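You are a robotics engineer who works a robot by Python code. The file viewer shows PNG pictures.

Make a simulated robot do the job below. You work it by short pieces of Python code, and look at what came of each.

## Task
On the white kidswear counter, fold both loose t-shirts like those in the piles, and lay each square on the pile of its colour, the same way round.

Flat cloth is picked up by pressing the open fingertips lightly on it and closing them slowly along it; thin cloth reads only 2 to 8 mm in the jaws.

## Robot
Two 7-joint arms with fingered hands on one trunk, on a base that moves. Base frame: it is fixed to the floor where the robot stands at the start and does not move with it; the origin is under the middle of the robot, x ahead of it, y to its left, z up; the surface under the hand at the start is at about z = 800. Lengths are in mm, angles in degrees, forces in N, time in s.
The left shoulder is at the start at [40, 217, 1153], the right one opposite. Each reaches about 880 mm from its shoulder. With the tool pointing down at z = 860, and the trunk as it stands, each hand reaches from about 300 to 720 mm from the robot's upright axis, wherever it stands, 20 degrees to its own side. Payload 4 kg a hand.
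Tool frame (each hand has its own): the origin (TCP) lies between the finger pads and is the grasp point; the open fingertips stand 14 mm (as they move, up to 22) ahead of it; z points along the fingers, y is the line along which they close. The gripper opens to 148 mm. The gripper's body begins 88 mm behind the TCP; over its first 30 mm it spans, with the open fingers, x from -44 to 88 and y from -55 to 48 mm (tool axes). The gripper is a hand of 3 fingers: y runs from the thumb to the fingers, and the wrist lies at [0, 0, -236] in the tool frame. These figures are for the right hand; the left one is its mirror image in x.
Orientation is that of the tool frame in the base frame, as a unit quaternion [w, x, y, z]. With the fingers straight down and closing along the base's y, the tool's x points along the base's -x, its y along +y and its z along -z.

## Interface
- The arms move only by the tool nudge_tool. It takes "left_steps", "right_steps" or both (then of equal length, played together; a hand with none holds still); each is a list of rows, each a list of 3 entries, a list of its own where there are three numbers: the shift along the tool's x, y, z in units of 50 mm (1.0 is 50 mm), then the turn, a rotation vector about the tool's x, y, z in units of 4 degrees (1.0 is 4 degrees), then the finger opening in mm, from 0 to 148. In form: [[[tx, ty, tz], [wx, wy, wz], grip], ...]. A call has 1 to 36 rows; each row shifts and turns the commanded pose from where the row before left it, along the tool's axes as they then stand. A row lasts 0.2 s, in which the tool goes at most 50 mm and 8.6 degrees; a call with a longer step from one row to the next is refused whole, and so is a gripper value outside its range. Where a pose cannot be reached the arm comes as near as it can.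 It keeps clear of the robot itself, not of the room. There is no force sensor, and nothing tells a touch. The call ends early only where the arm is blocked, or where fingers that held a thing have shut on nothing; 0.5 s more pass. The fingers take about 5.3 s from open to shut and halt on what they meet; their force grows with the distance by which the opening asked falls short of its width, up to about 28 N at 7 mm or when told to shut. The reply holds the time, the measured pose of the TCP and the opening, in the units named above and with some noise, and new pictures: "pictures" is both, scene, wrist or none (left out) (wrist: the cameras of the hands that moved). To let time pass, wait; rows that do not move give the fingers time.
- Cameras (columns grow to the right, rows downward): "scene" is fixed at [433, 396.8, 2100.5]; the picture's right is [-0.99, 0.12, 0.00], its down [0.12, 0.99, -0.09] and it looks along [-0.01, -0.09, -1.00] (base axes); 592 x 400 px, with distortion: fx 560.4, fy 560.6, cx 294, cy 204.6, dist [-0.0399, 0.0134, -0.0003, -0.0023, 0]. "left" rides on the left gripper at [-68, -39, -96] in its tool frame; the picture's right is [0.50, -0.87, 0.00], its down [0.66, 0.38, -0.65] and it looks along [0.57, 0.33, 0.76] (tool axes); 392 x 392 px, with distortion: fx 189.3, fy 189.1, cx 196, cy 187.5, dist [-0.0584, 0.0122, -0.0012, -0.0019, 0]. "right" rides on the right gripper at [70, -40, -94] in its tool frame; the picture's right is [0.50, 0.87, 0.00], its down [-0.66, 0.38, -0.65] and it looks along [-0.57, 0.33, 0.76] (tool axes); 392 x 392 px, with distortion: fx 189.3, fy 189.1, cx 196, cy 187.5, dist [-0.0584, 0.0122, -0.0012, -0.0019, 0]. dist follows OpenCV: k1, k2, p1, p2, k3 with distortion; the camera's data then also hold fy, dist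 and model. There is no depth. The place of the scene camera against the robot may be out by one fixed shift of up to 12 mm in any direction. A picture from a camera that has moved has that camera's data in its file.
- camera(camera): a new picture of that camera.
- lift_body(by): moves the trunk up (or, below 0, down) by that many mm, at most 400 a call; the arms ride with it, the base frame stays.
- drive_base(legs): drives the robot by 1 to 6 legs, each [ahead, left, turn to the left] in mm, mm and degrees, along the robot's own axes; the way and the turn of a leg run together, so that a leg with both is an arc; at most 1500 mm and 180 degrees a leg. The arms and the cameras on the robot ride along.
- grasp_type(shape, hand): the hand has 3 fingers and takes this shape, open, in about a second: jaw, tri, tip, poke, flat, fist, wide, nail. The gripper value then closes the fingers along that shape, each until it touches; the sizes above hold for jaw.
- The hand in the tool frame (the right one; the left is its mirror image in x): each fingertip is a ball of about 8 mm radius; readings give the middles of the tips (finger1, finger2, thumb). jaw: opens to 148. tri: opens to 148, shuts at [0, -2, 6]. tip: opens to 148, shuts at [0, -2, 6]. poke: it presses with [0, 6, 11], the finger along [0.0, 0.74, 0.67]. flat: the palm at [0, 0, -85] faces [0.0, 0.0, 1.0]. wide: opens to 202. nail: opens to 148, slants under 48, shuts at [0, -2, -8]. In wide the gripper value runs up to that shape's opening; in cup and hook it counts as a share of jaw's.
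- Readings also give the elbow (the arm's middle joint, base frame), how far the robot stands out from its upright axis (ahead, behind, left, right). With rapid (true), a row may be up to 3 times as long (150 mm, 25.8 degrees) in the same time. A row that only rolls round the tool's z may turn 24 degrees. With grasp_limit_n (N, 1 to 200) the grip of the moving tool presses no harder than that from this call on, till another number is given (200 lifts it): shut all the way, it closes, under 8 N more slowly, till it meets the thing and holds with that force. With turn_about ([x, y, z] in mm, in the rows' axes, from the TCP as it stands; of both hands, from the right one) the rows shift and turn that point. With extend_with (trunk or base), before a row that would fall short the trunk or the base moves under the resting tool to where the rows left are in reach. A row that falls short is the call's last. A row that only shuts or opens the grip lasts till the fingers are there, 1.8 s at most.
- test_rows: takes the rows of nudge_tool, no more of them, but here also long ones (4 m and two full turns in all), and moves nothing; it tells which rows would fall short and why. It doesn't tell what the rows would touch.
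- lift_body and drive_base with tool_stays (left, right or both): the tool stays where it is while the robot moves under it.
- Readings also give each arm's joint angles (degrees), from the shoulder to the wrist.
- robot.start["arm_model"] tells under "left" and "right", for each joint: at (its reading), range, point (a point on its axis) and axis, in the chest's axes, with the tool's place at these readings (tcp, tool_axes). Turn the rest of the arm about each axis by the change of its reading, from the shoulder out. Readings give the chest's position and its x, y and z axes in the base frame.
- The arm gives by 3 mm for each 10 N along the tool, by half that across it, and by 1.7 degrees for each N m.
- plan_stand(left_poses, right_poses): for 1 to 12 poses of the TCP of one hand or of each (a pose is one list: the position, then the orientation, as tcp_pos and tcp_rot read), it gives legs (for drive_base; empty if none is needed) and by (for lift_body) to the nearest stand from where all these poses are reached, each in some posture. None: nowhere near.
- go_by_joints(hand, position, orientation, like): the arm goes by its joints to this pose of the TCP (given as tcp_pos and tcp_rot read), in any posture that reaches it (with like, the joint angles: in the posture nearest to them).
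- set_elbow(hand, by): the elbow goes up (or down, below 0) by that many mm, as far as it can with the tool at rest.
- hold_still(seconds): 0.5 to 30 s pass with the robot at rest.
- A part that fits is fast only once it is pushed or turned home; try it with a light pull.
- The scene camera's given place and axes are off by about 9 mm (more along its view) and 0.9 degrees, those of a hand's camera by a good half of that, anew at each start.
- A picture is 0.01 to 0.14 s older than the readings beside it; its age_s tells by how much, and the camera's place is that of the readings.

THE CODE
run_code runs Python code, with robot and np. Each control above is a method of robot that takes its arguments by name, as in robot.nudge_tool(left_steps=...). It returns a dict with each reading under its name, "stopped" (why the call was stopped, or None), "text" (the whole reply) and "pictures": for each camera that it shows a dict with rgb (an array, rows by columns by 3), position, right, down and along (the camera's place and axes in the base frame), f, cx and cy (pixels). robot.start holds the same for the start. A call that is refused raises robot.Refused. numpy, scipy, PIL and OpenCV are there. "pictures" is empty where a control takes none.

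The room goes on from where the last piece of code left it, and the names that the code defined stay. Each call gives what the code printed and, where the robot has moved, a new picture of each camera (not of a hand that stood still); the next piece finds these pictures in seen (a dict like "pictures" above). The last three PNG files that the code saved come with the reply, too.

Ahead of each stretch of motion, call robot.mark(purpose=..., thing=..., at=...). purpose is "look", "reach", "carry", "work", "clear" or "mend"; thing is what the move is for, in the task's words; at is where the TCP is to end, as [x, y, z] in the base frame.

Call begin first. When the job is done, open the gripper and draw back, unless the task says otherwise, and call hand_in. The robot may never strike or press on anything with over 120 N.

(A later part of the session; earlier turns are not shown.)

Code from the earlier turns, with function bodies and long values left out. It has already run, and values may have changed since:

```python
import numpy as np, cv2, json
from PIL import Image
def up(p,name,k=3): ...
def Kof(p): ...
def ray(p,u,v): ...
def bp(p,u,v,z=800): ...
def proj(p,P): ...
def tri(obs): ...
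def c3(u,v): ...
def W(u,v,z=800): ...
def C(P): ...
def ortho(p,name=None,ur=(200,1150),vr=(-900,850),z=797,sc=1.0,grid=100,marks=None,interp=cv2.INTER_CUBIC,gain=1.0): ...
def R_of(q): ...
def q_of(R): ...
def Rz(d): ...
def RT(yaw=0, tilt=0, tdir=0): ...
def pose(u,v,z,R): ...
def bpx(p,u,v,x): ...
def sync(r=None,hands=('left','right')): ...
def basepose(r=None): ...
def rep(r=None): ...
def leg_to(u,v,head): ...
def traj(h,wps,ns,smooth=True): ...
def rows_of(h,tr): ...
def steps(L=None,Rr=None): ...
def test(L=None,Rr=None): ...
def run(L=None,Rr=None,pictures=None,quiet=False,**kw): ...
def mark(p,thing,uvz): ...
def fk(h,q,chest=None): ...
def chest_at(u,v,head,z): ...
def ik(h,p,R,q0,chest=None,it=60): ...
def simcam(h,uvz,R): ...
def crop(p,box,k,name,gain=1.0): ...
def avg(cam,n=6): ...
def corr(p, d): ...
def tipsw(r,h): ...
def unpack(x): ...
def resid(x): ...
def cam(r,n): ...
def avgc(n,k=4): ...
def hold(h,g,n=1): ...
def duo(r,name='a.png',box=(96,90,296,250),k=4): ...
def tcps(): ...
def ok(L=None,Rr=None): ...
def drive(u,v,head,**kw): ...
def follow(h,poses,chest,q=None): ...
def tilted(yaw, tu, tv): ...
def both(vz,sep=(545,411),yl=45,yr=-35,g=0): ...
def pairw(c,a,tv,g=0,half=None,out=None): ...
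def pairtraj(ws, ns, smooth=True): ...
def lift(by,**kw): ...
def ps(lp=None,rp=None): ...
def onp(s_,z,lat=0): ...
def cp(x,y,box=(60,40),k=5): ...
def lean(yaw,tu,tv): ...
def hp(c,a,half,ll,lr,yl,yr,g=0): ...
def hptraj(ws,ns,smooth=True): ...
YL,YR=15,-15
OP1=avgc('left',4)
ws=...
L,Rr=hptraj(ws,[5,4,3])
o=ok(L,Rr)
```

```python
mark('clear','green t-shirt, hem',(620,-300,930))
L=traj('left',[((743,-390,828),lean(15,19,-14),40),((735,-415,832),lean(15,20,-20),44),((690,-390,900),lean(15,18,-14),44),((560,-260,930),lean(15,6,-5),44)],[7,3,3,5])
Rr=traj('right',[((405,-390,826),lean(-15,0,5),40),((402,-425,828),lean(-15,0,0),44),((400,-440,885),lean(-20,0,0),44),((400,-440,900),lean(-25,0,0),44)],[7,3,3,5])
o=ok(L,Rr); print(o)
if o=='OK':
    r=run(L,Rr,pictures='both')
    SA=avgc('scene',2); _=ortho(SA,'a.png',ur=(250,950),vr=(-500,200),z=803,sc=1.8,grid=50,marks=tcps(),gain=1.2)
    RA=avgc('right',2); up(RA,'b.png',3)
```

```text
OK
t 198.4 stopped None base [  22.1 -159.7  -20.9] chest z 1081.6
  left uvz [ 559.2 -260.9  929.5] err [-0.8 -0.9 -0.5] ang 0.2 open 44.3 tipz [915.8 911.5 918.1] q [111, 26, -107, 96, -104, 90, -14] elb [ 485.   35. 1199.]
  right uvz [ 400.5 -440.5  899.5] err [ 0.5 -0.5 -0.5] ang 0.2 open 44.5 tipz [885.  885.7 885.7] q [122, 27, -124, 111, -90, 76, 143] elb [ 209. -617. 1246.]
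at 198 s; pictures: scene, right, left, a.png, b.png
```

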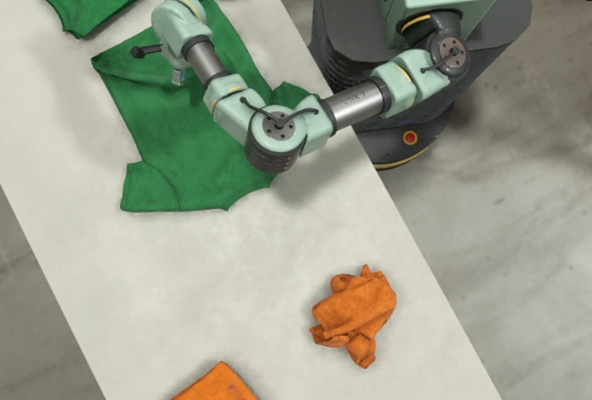

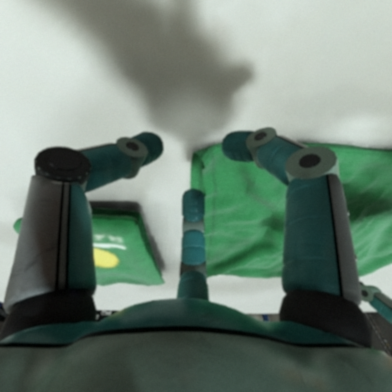

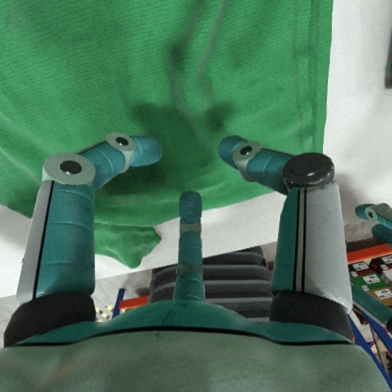

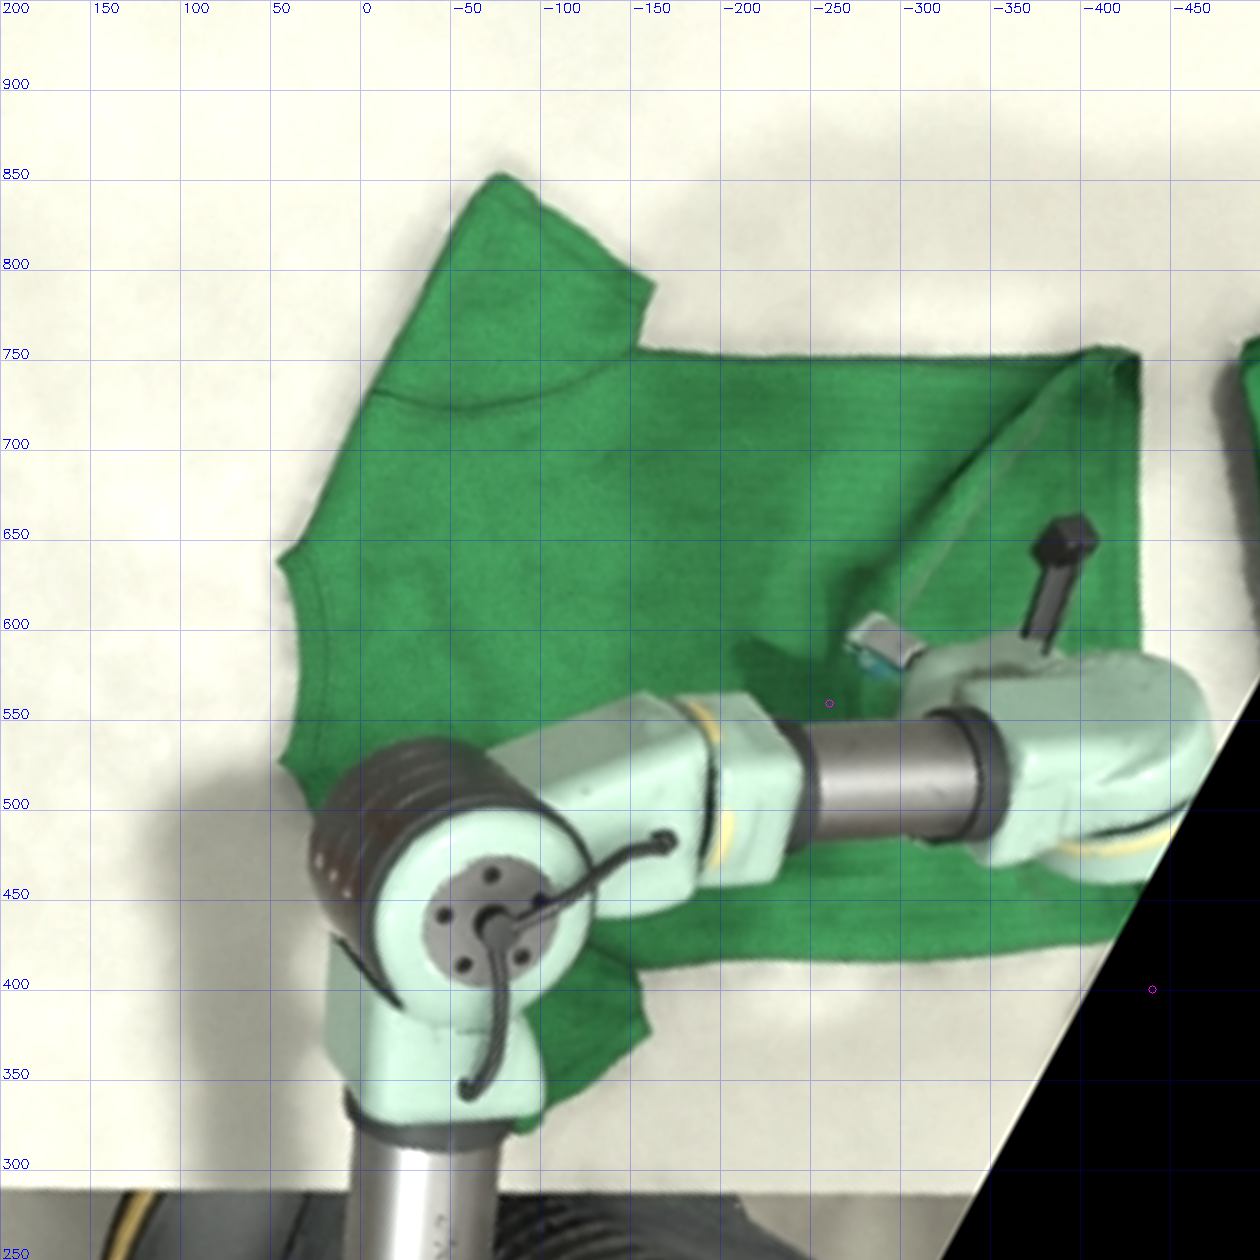

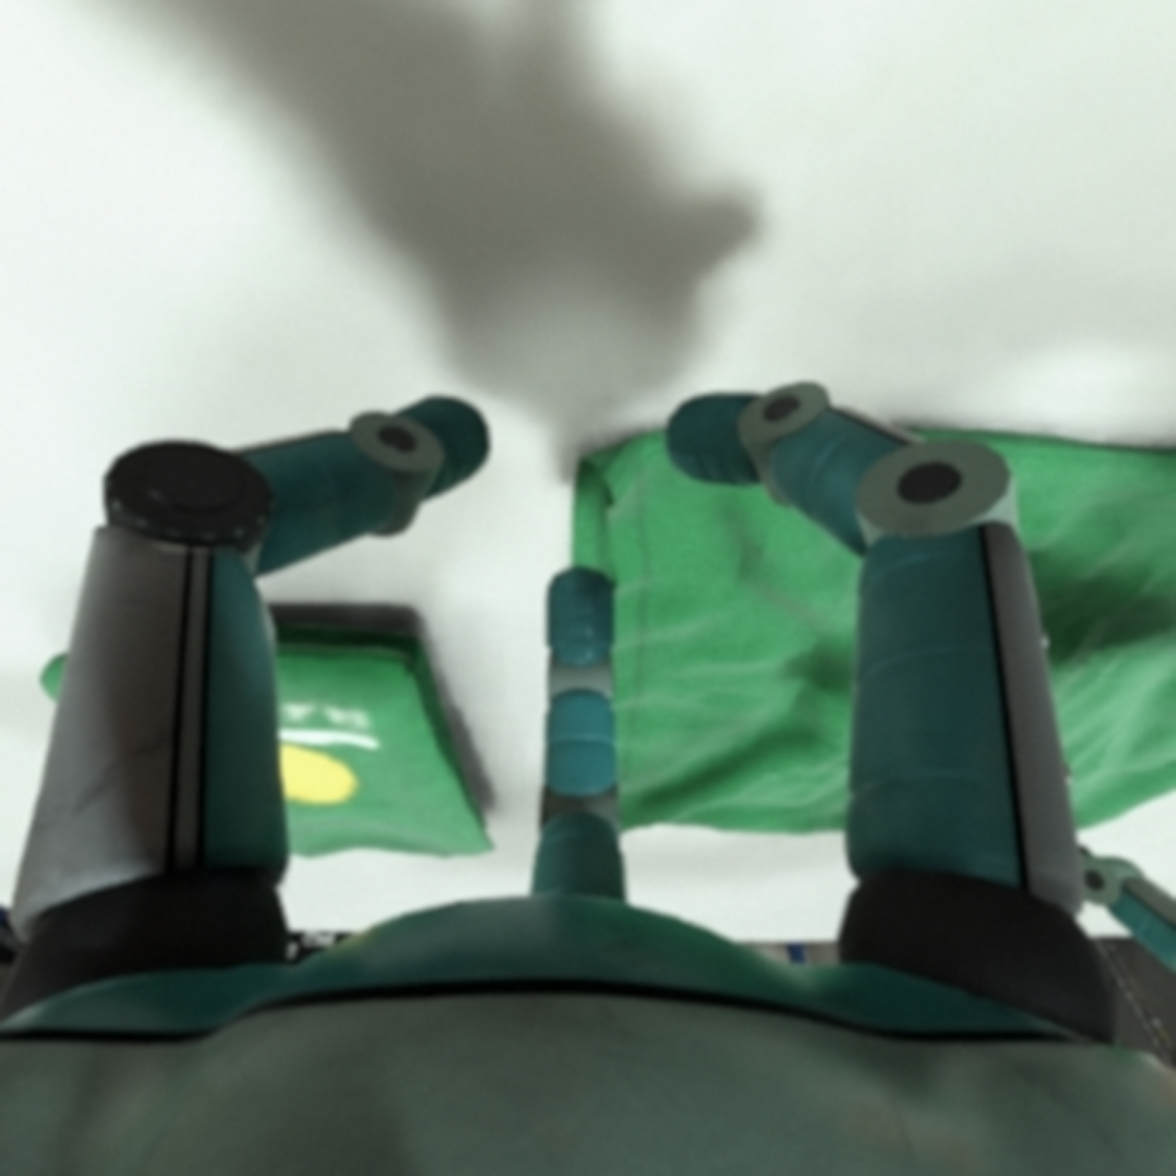

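```python
mark('reach','green t-shirt, near sleeve and hem corner',(342,-84,813))
r=drive(26,-290,0,tool_stays='right')
L=traj('left',[((342,-84,862),RT(15,0),40)],[9]); Rr=traj('right',[((443,-415,862),RT(-42,0),40)],[9])
o=ok(L,Rr); print(o)
if o=='OK':
    r=run(L,Rr,pictures='both')
    SA=avgc('scene',2); _=ortho(SA,'a.png',ur=(250,950),vr=(-500,200),z=803,sc=1.8,grid=50,marks=tcps(),gain=1.2)
    LA=avgc('left',2); RA=avgc('right',2)
    a=ortho(LA,None,ur=(280,480),vr=(-180,20),z=803,sc=4,grid=20,marks=tcps(),gain=1.3); b=ortho(RA,None,ur=(380,580),vr=(-500,-300),z=803,sc=4,grid=20,marks=tcps())
    Image.fromarray(np.hstack([a,b])).save('b.png')
```

```text
t 201.4 stopped None base [  27.1 -261.9   -4.1] chest z 1081.6
  left uvz [ 565.9 -204.8  929.4] err [0. 0. 0.] ang 0.0 open 44.3 tipz [915.7 911.5 918. ] q [111, 26, -107, 96, -104, 90, -14] elb [ 411.   58. 1199.]
  right uvz [ 402.2 -437.3  899.4] err [0. 0. 0.] ang 0.0 open 44.5 tipz [884.9 885.6 885.6] q [125, 33, -124, 126, -93, 75, 170] elb [ 307. -677. 1252.]
['left hand would fall short: row 9 (row 9: joint 4 at its end (1 is at the shoulder); short by 7.0 mm and 0.0 degrees; the last pose is in reach with the trunk moved by -5']
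at 201 s; pictures: scene, right, left
```

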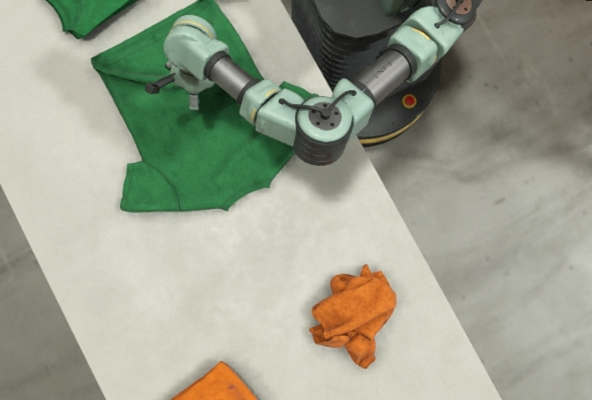

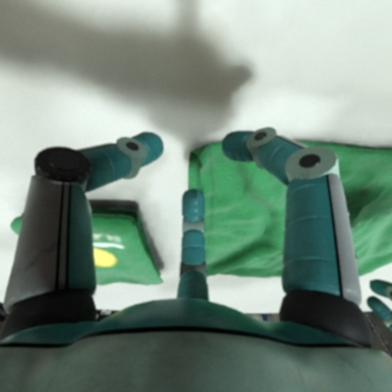

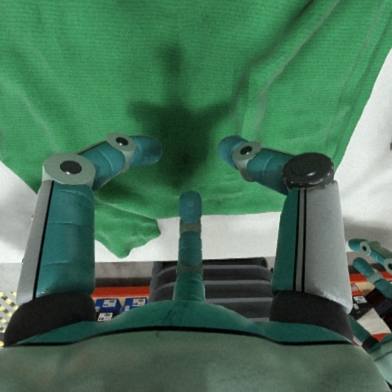

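```python
L=traj('left',[((342,-84,862),RT(15,7,180),40)],[13]); Rr=traj('right',[((443,-415,862),RT(75,0),40)],[13])
o=ok(L,Rr); print(o)
if o=='OK':
    r=run(L,Rr,pictures='both')
    SA=avgc('scene',2); _=ortho(SA,'a.png',ur=(250,950),vr=(-500,200),z=803,sc=1.8,grid=50,marks=tcps(),gain=1.2)
    LA=avgc('left',2); RA=avgc('right',2)
    a=ortho(LA,None,ur=(280,480),vr=(-180,20),z=803,sc=4,grid=20,marks=tcps(),gain=1.3); b=ortho(RA,None,ur=(380,580),vr=(-500,-300),z=803,sc=4,grid=20,marks=tcps())
    Image.fromarray(np.hstack([a,b])).save('b.png')
```

```text
OK
t 204.7 stopped None base [  27.1 -261.9   -4.1] chest z 1082.2
  left uvz [342.1 -83.6 861.5] err [ 0.1  0.4 -0.5] ang 0.4 open 40.4 tipz [844.6 850.7 846.6] q [109, 49, -111, 140, -107, 91, -11] elb [ 348.  189. 1160.]
  right uvz [ 442.7 -414.7  861.5] err [-0.3  0.3 -0.5] ang 0.4 open 41.0 tipz [847.9 846.9 846.9] q [119, 26, -126, 116, -94, 71, 69] elb [ 343. -641. 1230.]
at 205 s; pictures: scene, right, left, a.png, b.png
```

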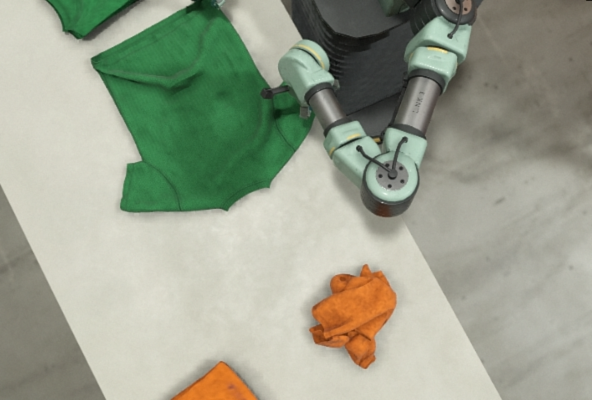

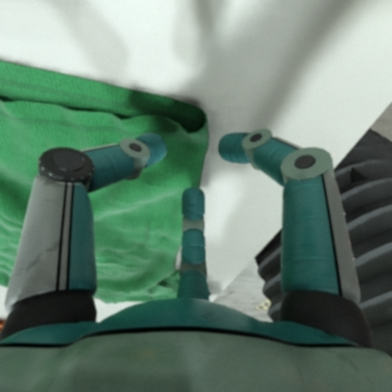

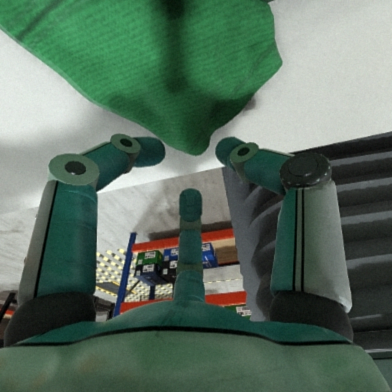

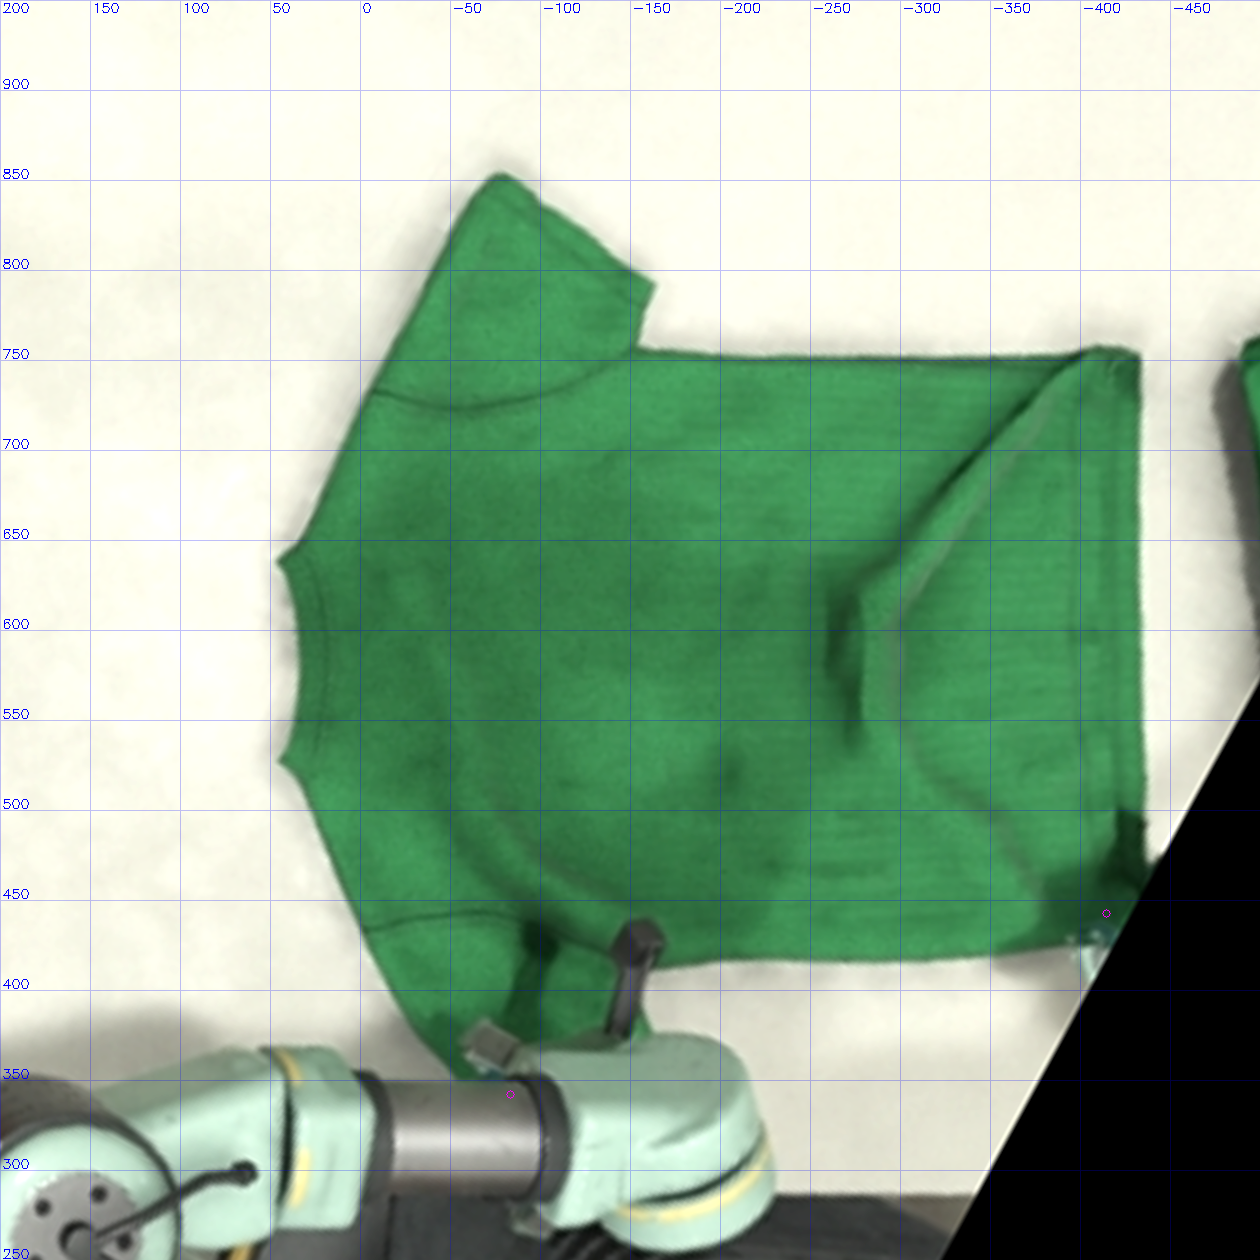

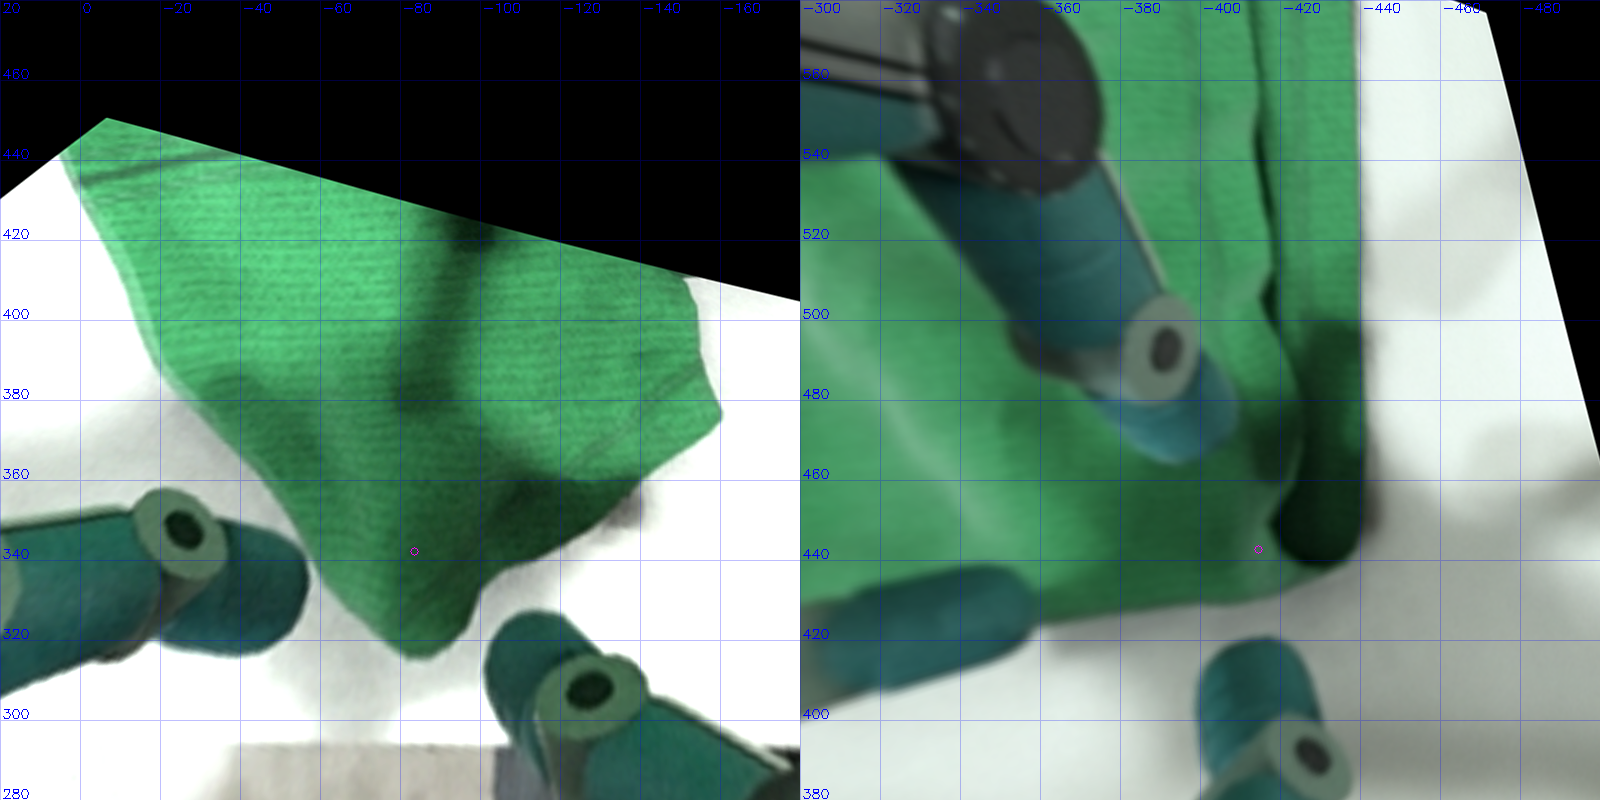

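```python
L=traj('left',[((339,-82,826),None,40),((339,-82,814.5),None,40)],[2,2]); Rr=traj('right',[((447,-423,826),None,40),((447,-423,813),None,40)],[2,2])
o=ok(L,Rr); print(o); assert o=='OK'
r=run(L,Rr)
L=traj('left',[((348,-83,814),None,0),((348,-83,814),None,0)],[7,2],smooth=False); Rr=traj('right',[((455,-416,813),None,0),((455,-416,813),None,0)],[7,2],smooth=False)
r=run(L,Rr,pictures='wrist'); duo(r,'b.png')
mark('work','green t-shirt, near side fold',(470,-84,835))
L=traj('left',[((335,-83,826),RT(15,11,180),0),((262,-83,836),RT(15,29,180),0)],[2,5])
Rr=traj('right',[((440,-414,825),RT(75,3,180),0),((360,-413,828),RT(75,15,180),0)],[2,5])
o=ok(L,Rr); print(o); assert o=='OK'
r=run(L,Rr,pictures='both')
SA=avgc('scene',2); _=ortho(SA,'a.png',ur=(200,850),vr=(-500,200),z=803,sc=1.8,grid=50,marks=tcps(),gain=1.2)
```

```text
OK
t 206.2 stopped None base [  27.  -261.8   -4.1] chest z 1081.6
  left uvz [339.3 -81.1 816.7] err [0.3 0.9 2.2] ang 0.5 open 41.1 tipz [801.9 805.8 802.7] q [104, 48, -115, 140, -114, 87, -7] elb [ 356.  186. 1134.]
  right uvz [ 446.8 -421.9  815.3] err [-0.2  1.1  2.3] ang 0.1 open 41.2 tipz [801.5 802.7 800.7] q [114, 26, -129, 116, -99, 66, 72] elb [ 354. -642. 1202.]
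t 208.7 stopped None base [  27.1 -261.9   -4.1] chest z 1081.5
  left uvz [347.8 -83.6 815.9] err [-0.2 -0.6  1.9] ang 0.4 open 2.3 tipz [802.  802.  803.5] q [104, 48, -115, 138, -113, 87, -9] elb [ 358.  184. 1134.]
  right uvz [ 455.4 -414.9  816.2] err [0.4 1.1 3.2] ang 0.2 open 0.0 tipz [801.1 802.9 802.5] q [113, 24, -128, 113, -98, 67, 71] elb [ 359. -634. 1201.]
OK
t 211.2 stopped None base [  27.1 -261.9   -4.1] chest z 1081.5
  left uvz [261.9 -82.4 835.3] err [-0.1  0.6 -0.7] ang 0.2 open 2.0 tipz [820.1 825.8 822.7] q [100, 49, -112, 138, -94, 90, -16] elb [ 358.  187. 1117.]
  right uvz [ 359.7 -412.1  827.9] err [-0.3  0.9 -0.1] ang 0.3 open 0.0 tipz [814.9 815.8 812.2] q [113, 27, -125, 121, -87, 73, 68] elb [ 353. -647. 1198.]
at 211 s; pictures: scene, right, left, b.png, a.png
```

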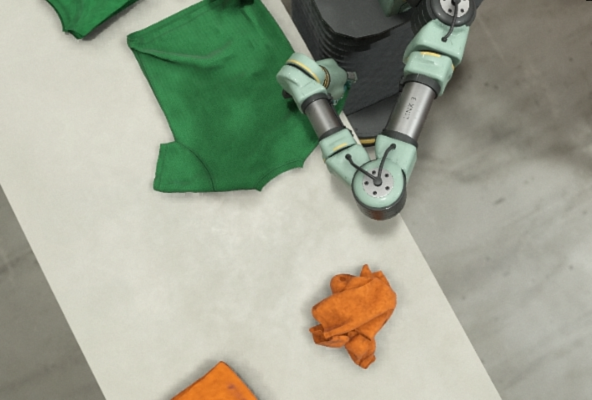

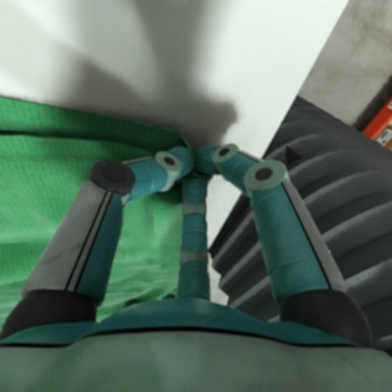

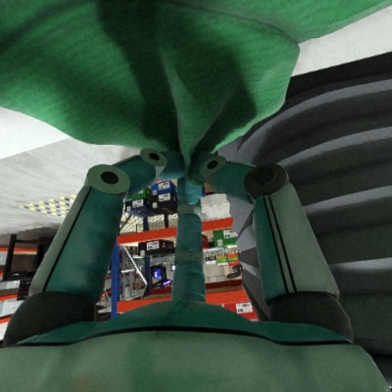

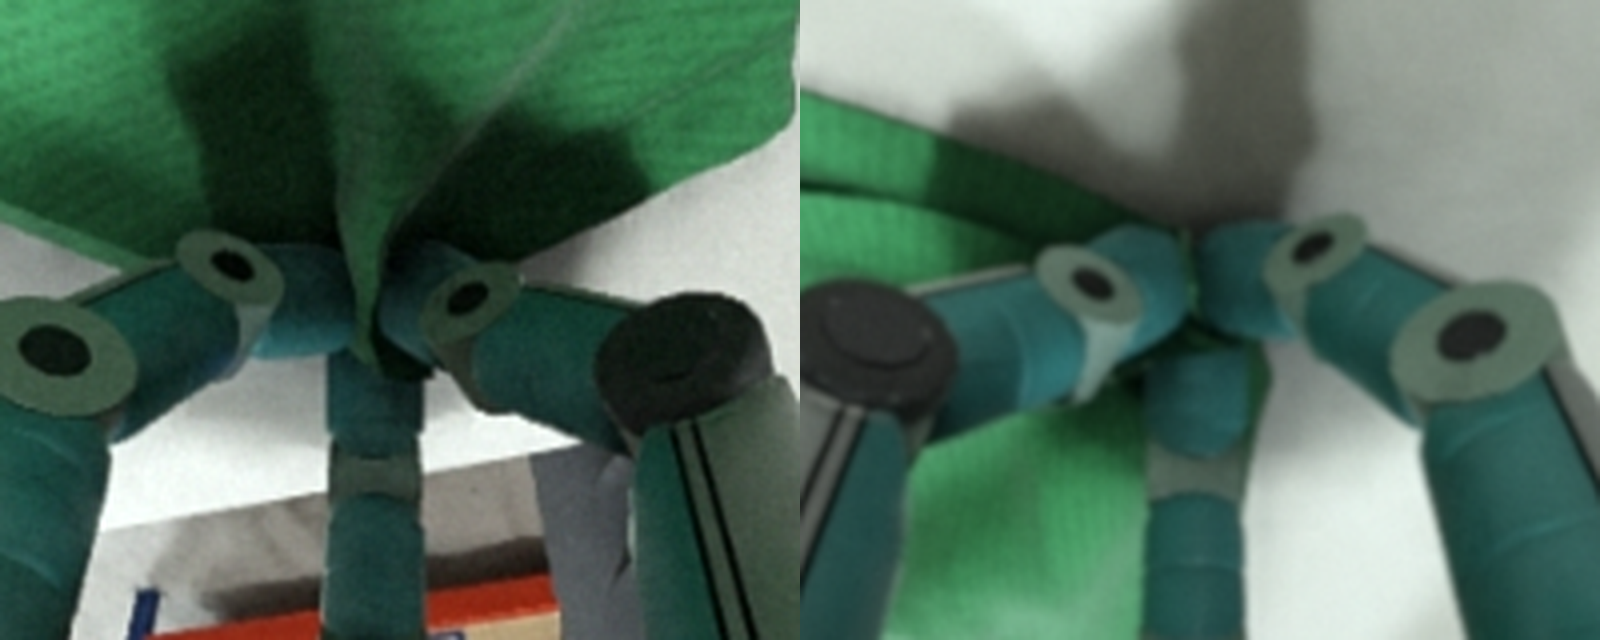

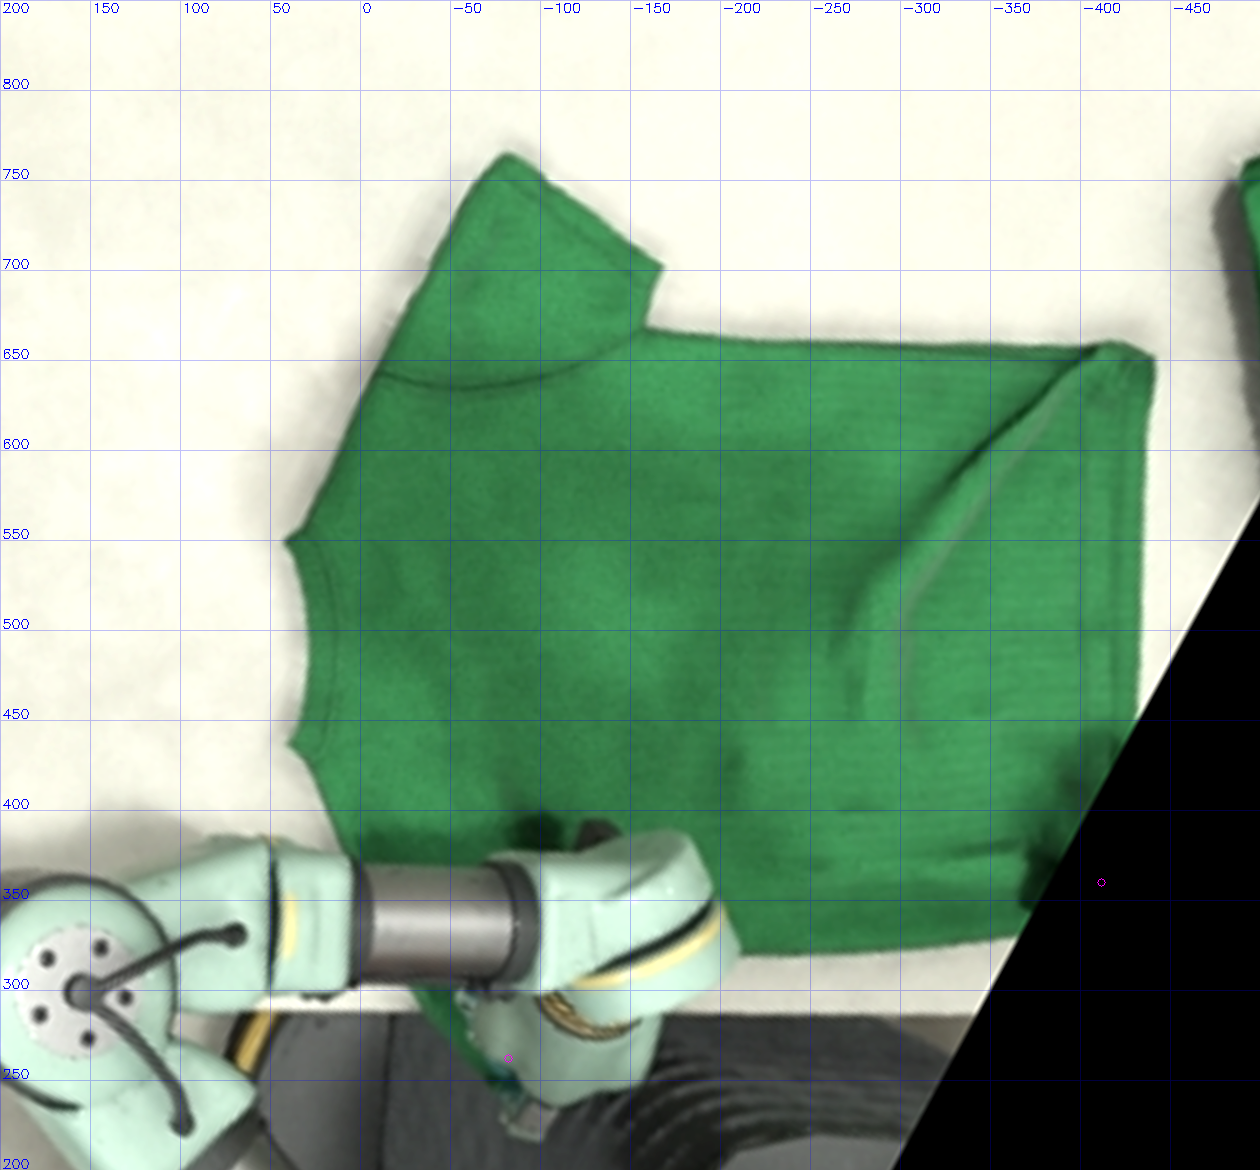

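```python
L=traj('left',[((305,-83,888),RT(15,31,180),0),((392,-83,914),RT(15,34,180),0),((452,-83,878),RT(15,39,180),0),((488,-83,838),RT(15,41,180),0)],[3,3,3,3])
Rr=traj('right',[((368,-413,838),RT(75,24,180),0),((392,-413,846),RT(75,32,180),0),((416,-413,842),RT(75,39,180),0),((432,-413,832),RT(75,42,180),0)],[3,3,3,3])
o=ok(L,Rr); print(o); assert o=='OK'
r=run(L,Rr,pictures='both')
SA=avgc('scene',2); _=ortho(SA,'a.png',ur=(300,800),vr=(-500,150),z=805,sc=2.0,grid=50,marks=tcps(),gain=1.2)
```

```text
OK
t 214.2 stopped None base [  27.1 -261.9   -4.1] chest z 1080.8
  left uvz [488.9 -82.6 838.2] err [0.9 0.4 0.2] ang 0.3 open 2.0 tipz [822.7 831.1 825.8] q [100, 27, -123, 71, -87, 122, -78] elb [ 424.   69. 1122.]
  right uvz [ 432.3 -411.8  831.3] err [ 0.3  1.2 -0.7] ang 0.2 open 0.0 tipz [822.4 821.9 814.7] q [102, 14, -128, 76, -74, 111, 19] elb [ 398. -575. 1139.]
at 214 s; pictures: scene, right, left, a.png
```

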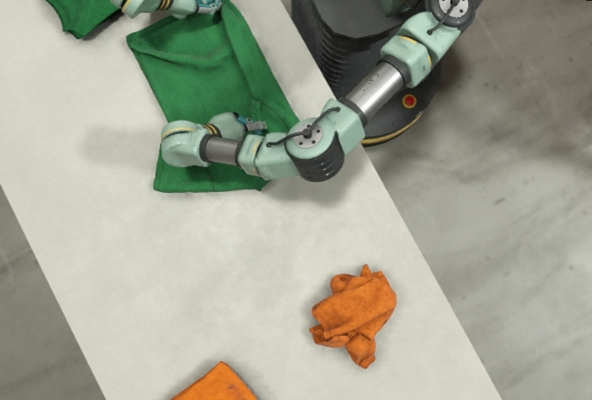

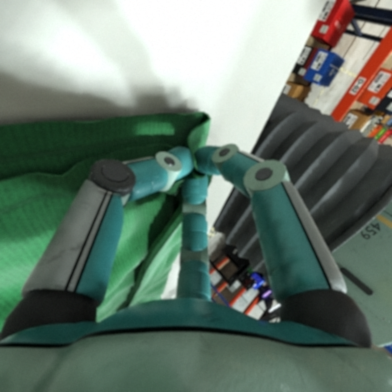

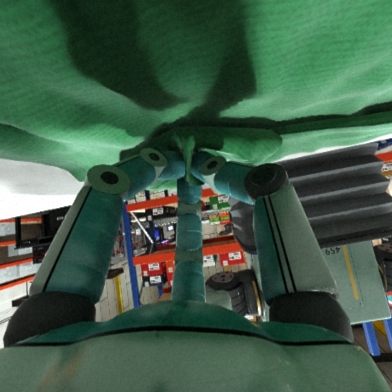

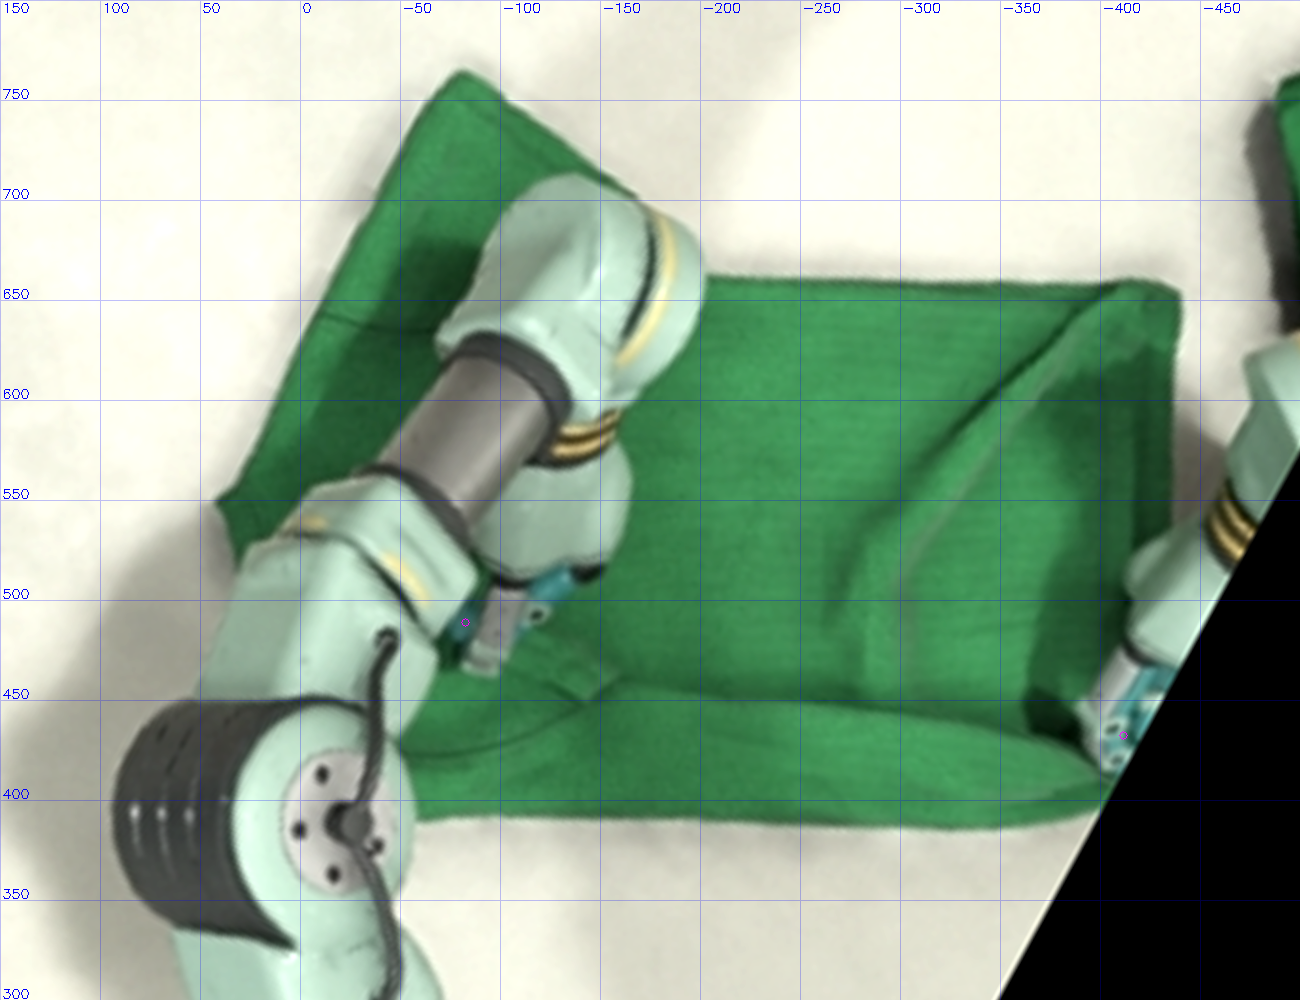

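```python
mark('clear','green t-shirt, near flap',(600,-84,885))
L=traj('left',[((501,-83,833),RT(15,40,180),0),((504,-83,834),RT(15,40,180),38),((540,-83,840),RT(15,34,180),38),((610,-84,885),RT(5,15,180),38)],[2,6,3,4])
Rr=traj('right',[((439,-414,829),RT(75,42,180),0),((442,-414,833),RT(75,41,180),38),((478,-414,836),RT(72,34,180),38),((545,-418,885),RT(60,15,180),38)],[2,6,3,4])
o=ok(L,Rr); print(o); assert o=='OK'
r=run(L,Rr,pictures='right' if False else 'wrist',quiet=True); RN=cam(r,'right')
mark('reach','green t-shirt, far sleeve and hem corner',(745,-86,814))
L=traj('left',[((744,-86,860),RT(-15,9,0),38)],[6]); Rr=traj('right',[((642,-424,860),RT(45,0),40)],[6])
o=ok(L,Rr); print(o); assert o=='OK'
r=run(L,Rr,pictures='both')
SA=avgc('scene',2); _=ortho(SA,'a.png',ur=(300,800),vr=(-500,150),z=805,sc=2.0,grid=50,marks=tcps(),gain=1.2)
LA=avgc('left',2); RA=avgc('right',2)
a=ortho(LA,None,ur=(620,820),vr=(-180,20),z=803,sc=4,grid=20,marks=tcps(),gain=1.3); b=ortho(RA,None,ur=(520,720),vr=(-500,-300),z=803,sc=4,grid=20,marks=tcps())
Image.fromarray(np.hstack([a,b])).save('b.png')
```

```text
OK
OK
t 220.2 stopped None base [  27.1 -261.9   -4.1] chest z 1081.9
  left uvz [745.7 -85.7 860.3] err [1.7 0.3 0.3] ang 0.3 open 39.4 tipz [850.8 843.4 845.3] q [99, 17, -114, 41, -98, 88, -105] elb [ 440.    7. 1124.]
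  right uvz [ 642.4 -423.7  858.6] err [ 0.4  0.3 -1.4] ang 0.3 open 39.3 tipz [844.7 844.9 845.2] q [104, 12, -121, 59, -89, 89, 54] elb [ 398. -559. 1158.]
at 220 s; pictures: scene, right, left, a.png, b.png
```

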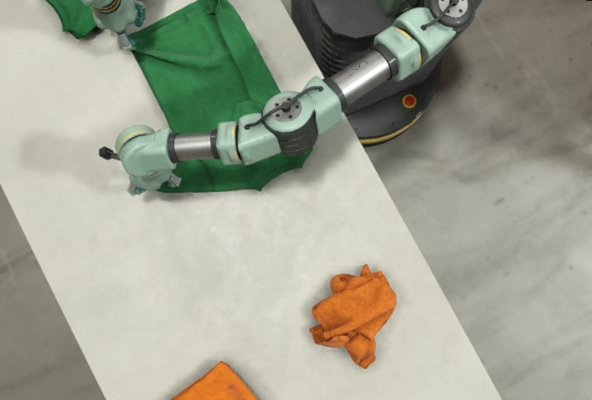

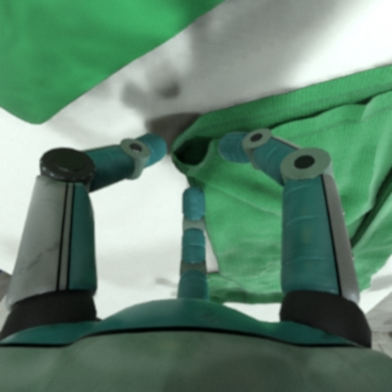

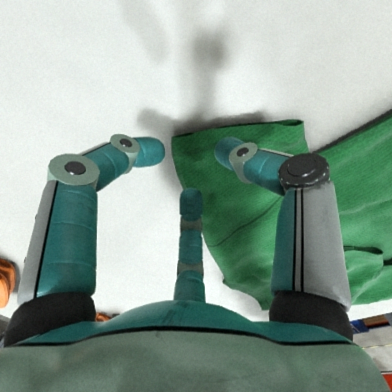

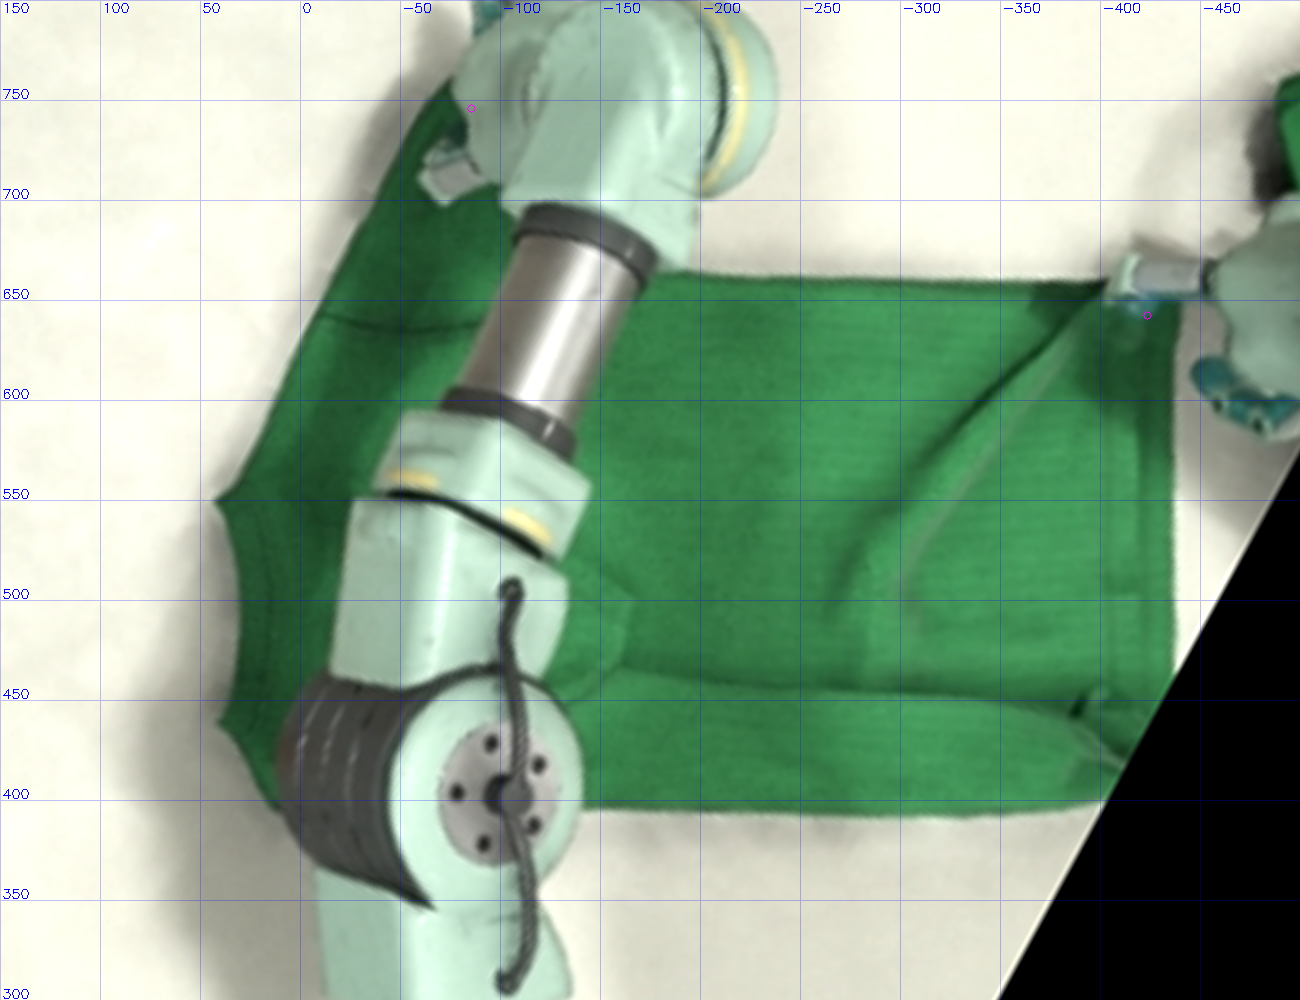

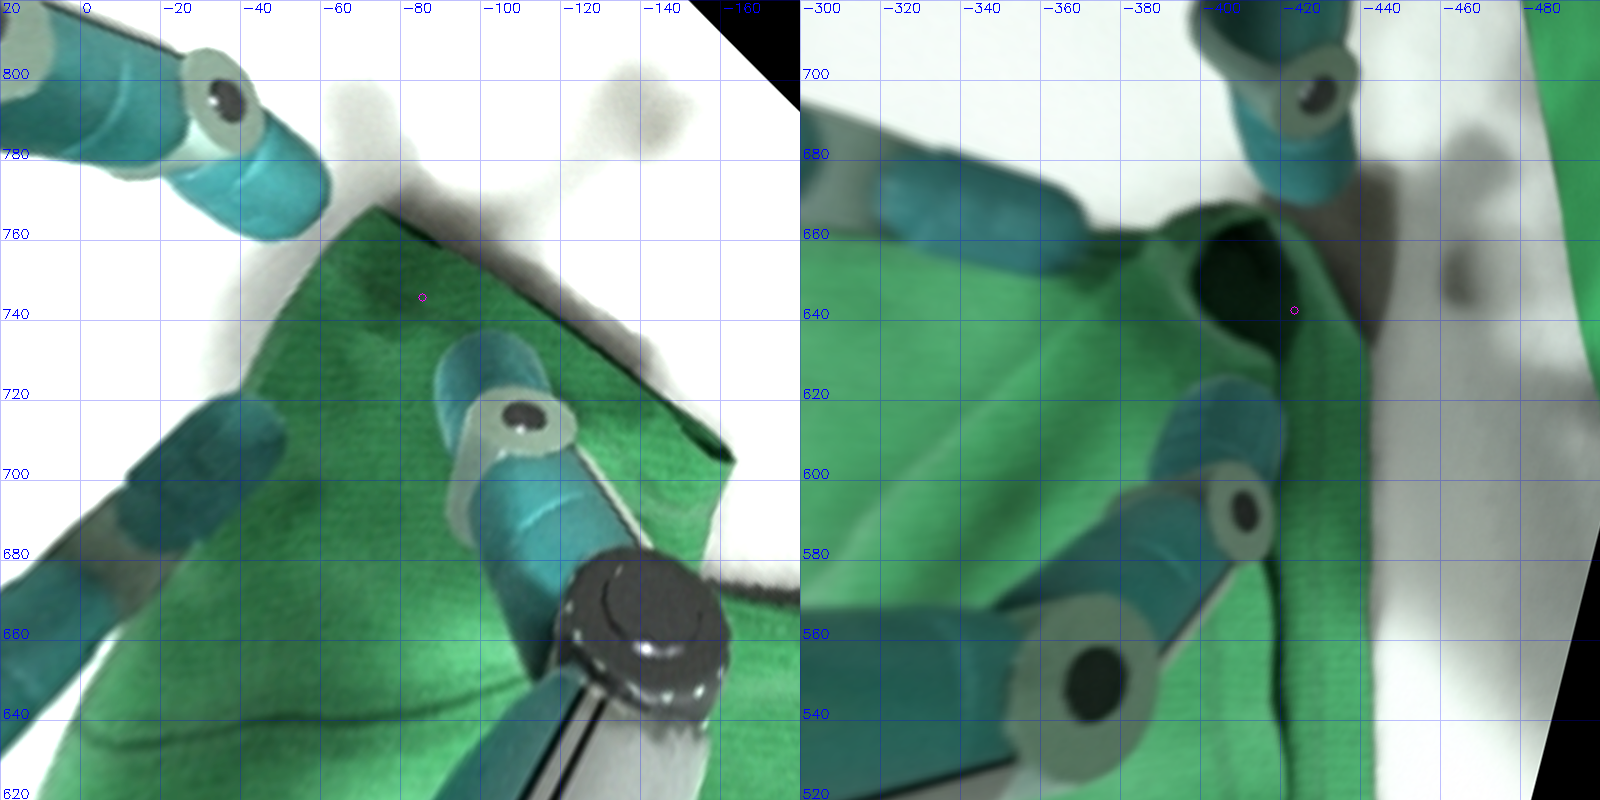

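```python
L=traj('left',[((744,-83,826),RT(-15,8,0),38),((744,-83,813.5),None,38)],[2,2]); Rr=traj('right',[((642,-424,827),None,40),((642,-424,814),None,40)],[2,2])
o=ok(L,Rr); print(o); assert o=='OK'
r=run(L,Rr)
L=traj('left',[((732,-85,812.7),None,0),((732,-85,812.7),None,0)],[7,2],smooth=False); Rr=traj('right',[((634,-418,814),None,0),((634,-418,814),None,0)],[7,2],smooth=False)
r=run(L,Rr,pictures='both'); duo(r,'b.png')
SA=avgc('scene',2); _=ortho(SA,'a.png',ur=(300,800),vr=(-500,150),z=805,sc=2.0,grid=50,marks=tcps(),gain=1.2)
```

```text
OK
t 221.3 stopped None base [  27.1 -261.9   -4.1] chest z 1082.1
  left uvz [745.  -82.2 817.3] err [1.  0.8 3.8] ang 0.4 open 39.6 tipz [807.4 802.4 802. ] q [94, 16, -114, 38, -98, 85, -106] elb [ 443.   -2. 1095.]
  right uvz [ 642.4 -423.3  816.1] err [0.4 0.7 2.1] ang 0.5 open 39.5 tipz [802.1 802.5 802.8] q [100, 12, -121, 58, -90, 84, 56] elb [ 403. -558. 1131.]
t 223.6 stopped None base [  27.1 -261.9   -4.1] chest z 1082.0
  left uvz [733.7 -85.2 816.7] err [ 1.7 -0.2  4. ] ang 0.4 open 0.0 tipz [802.1 801.9 802.2] q [95, 19, -114, 45, -99, 84, -100] elb [ 440.   16. 1102.]
  right uvz [ 634.9 -418.2  816. ] err [ 0.9 -0.2  2. ] ang 0.5 open 0.0 tipz [802.4 801.4 801.9] q [100, 12, -121, 62, -91, 84, 59] elb [ 402. -560. 1134.]
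at 224 s; pictures: scene, right, left, b.png, a.png
```

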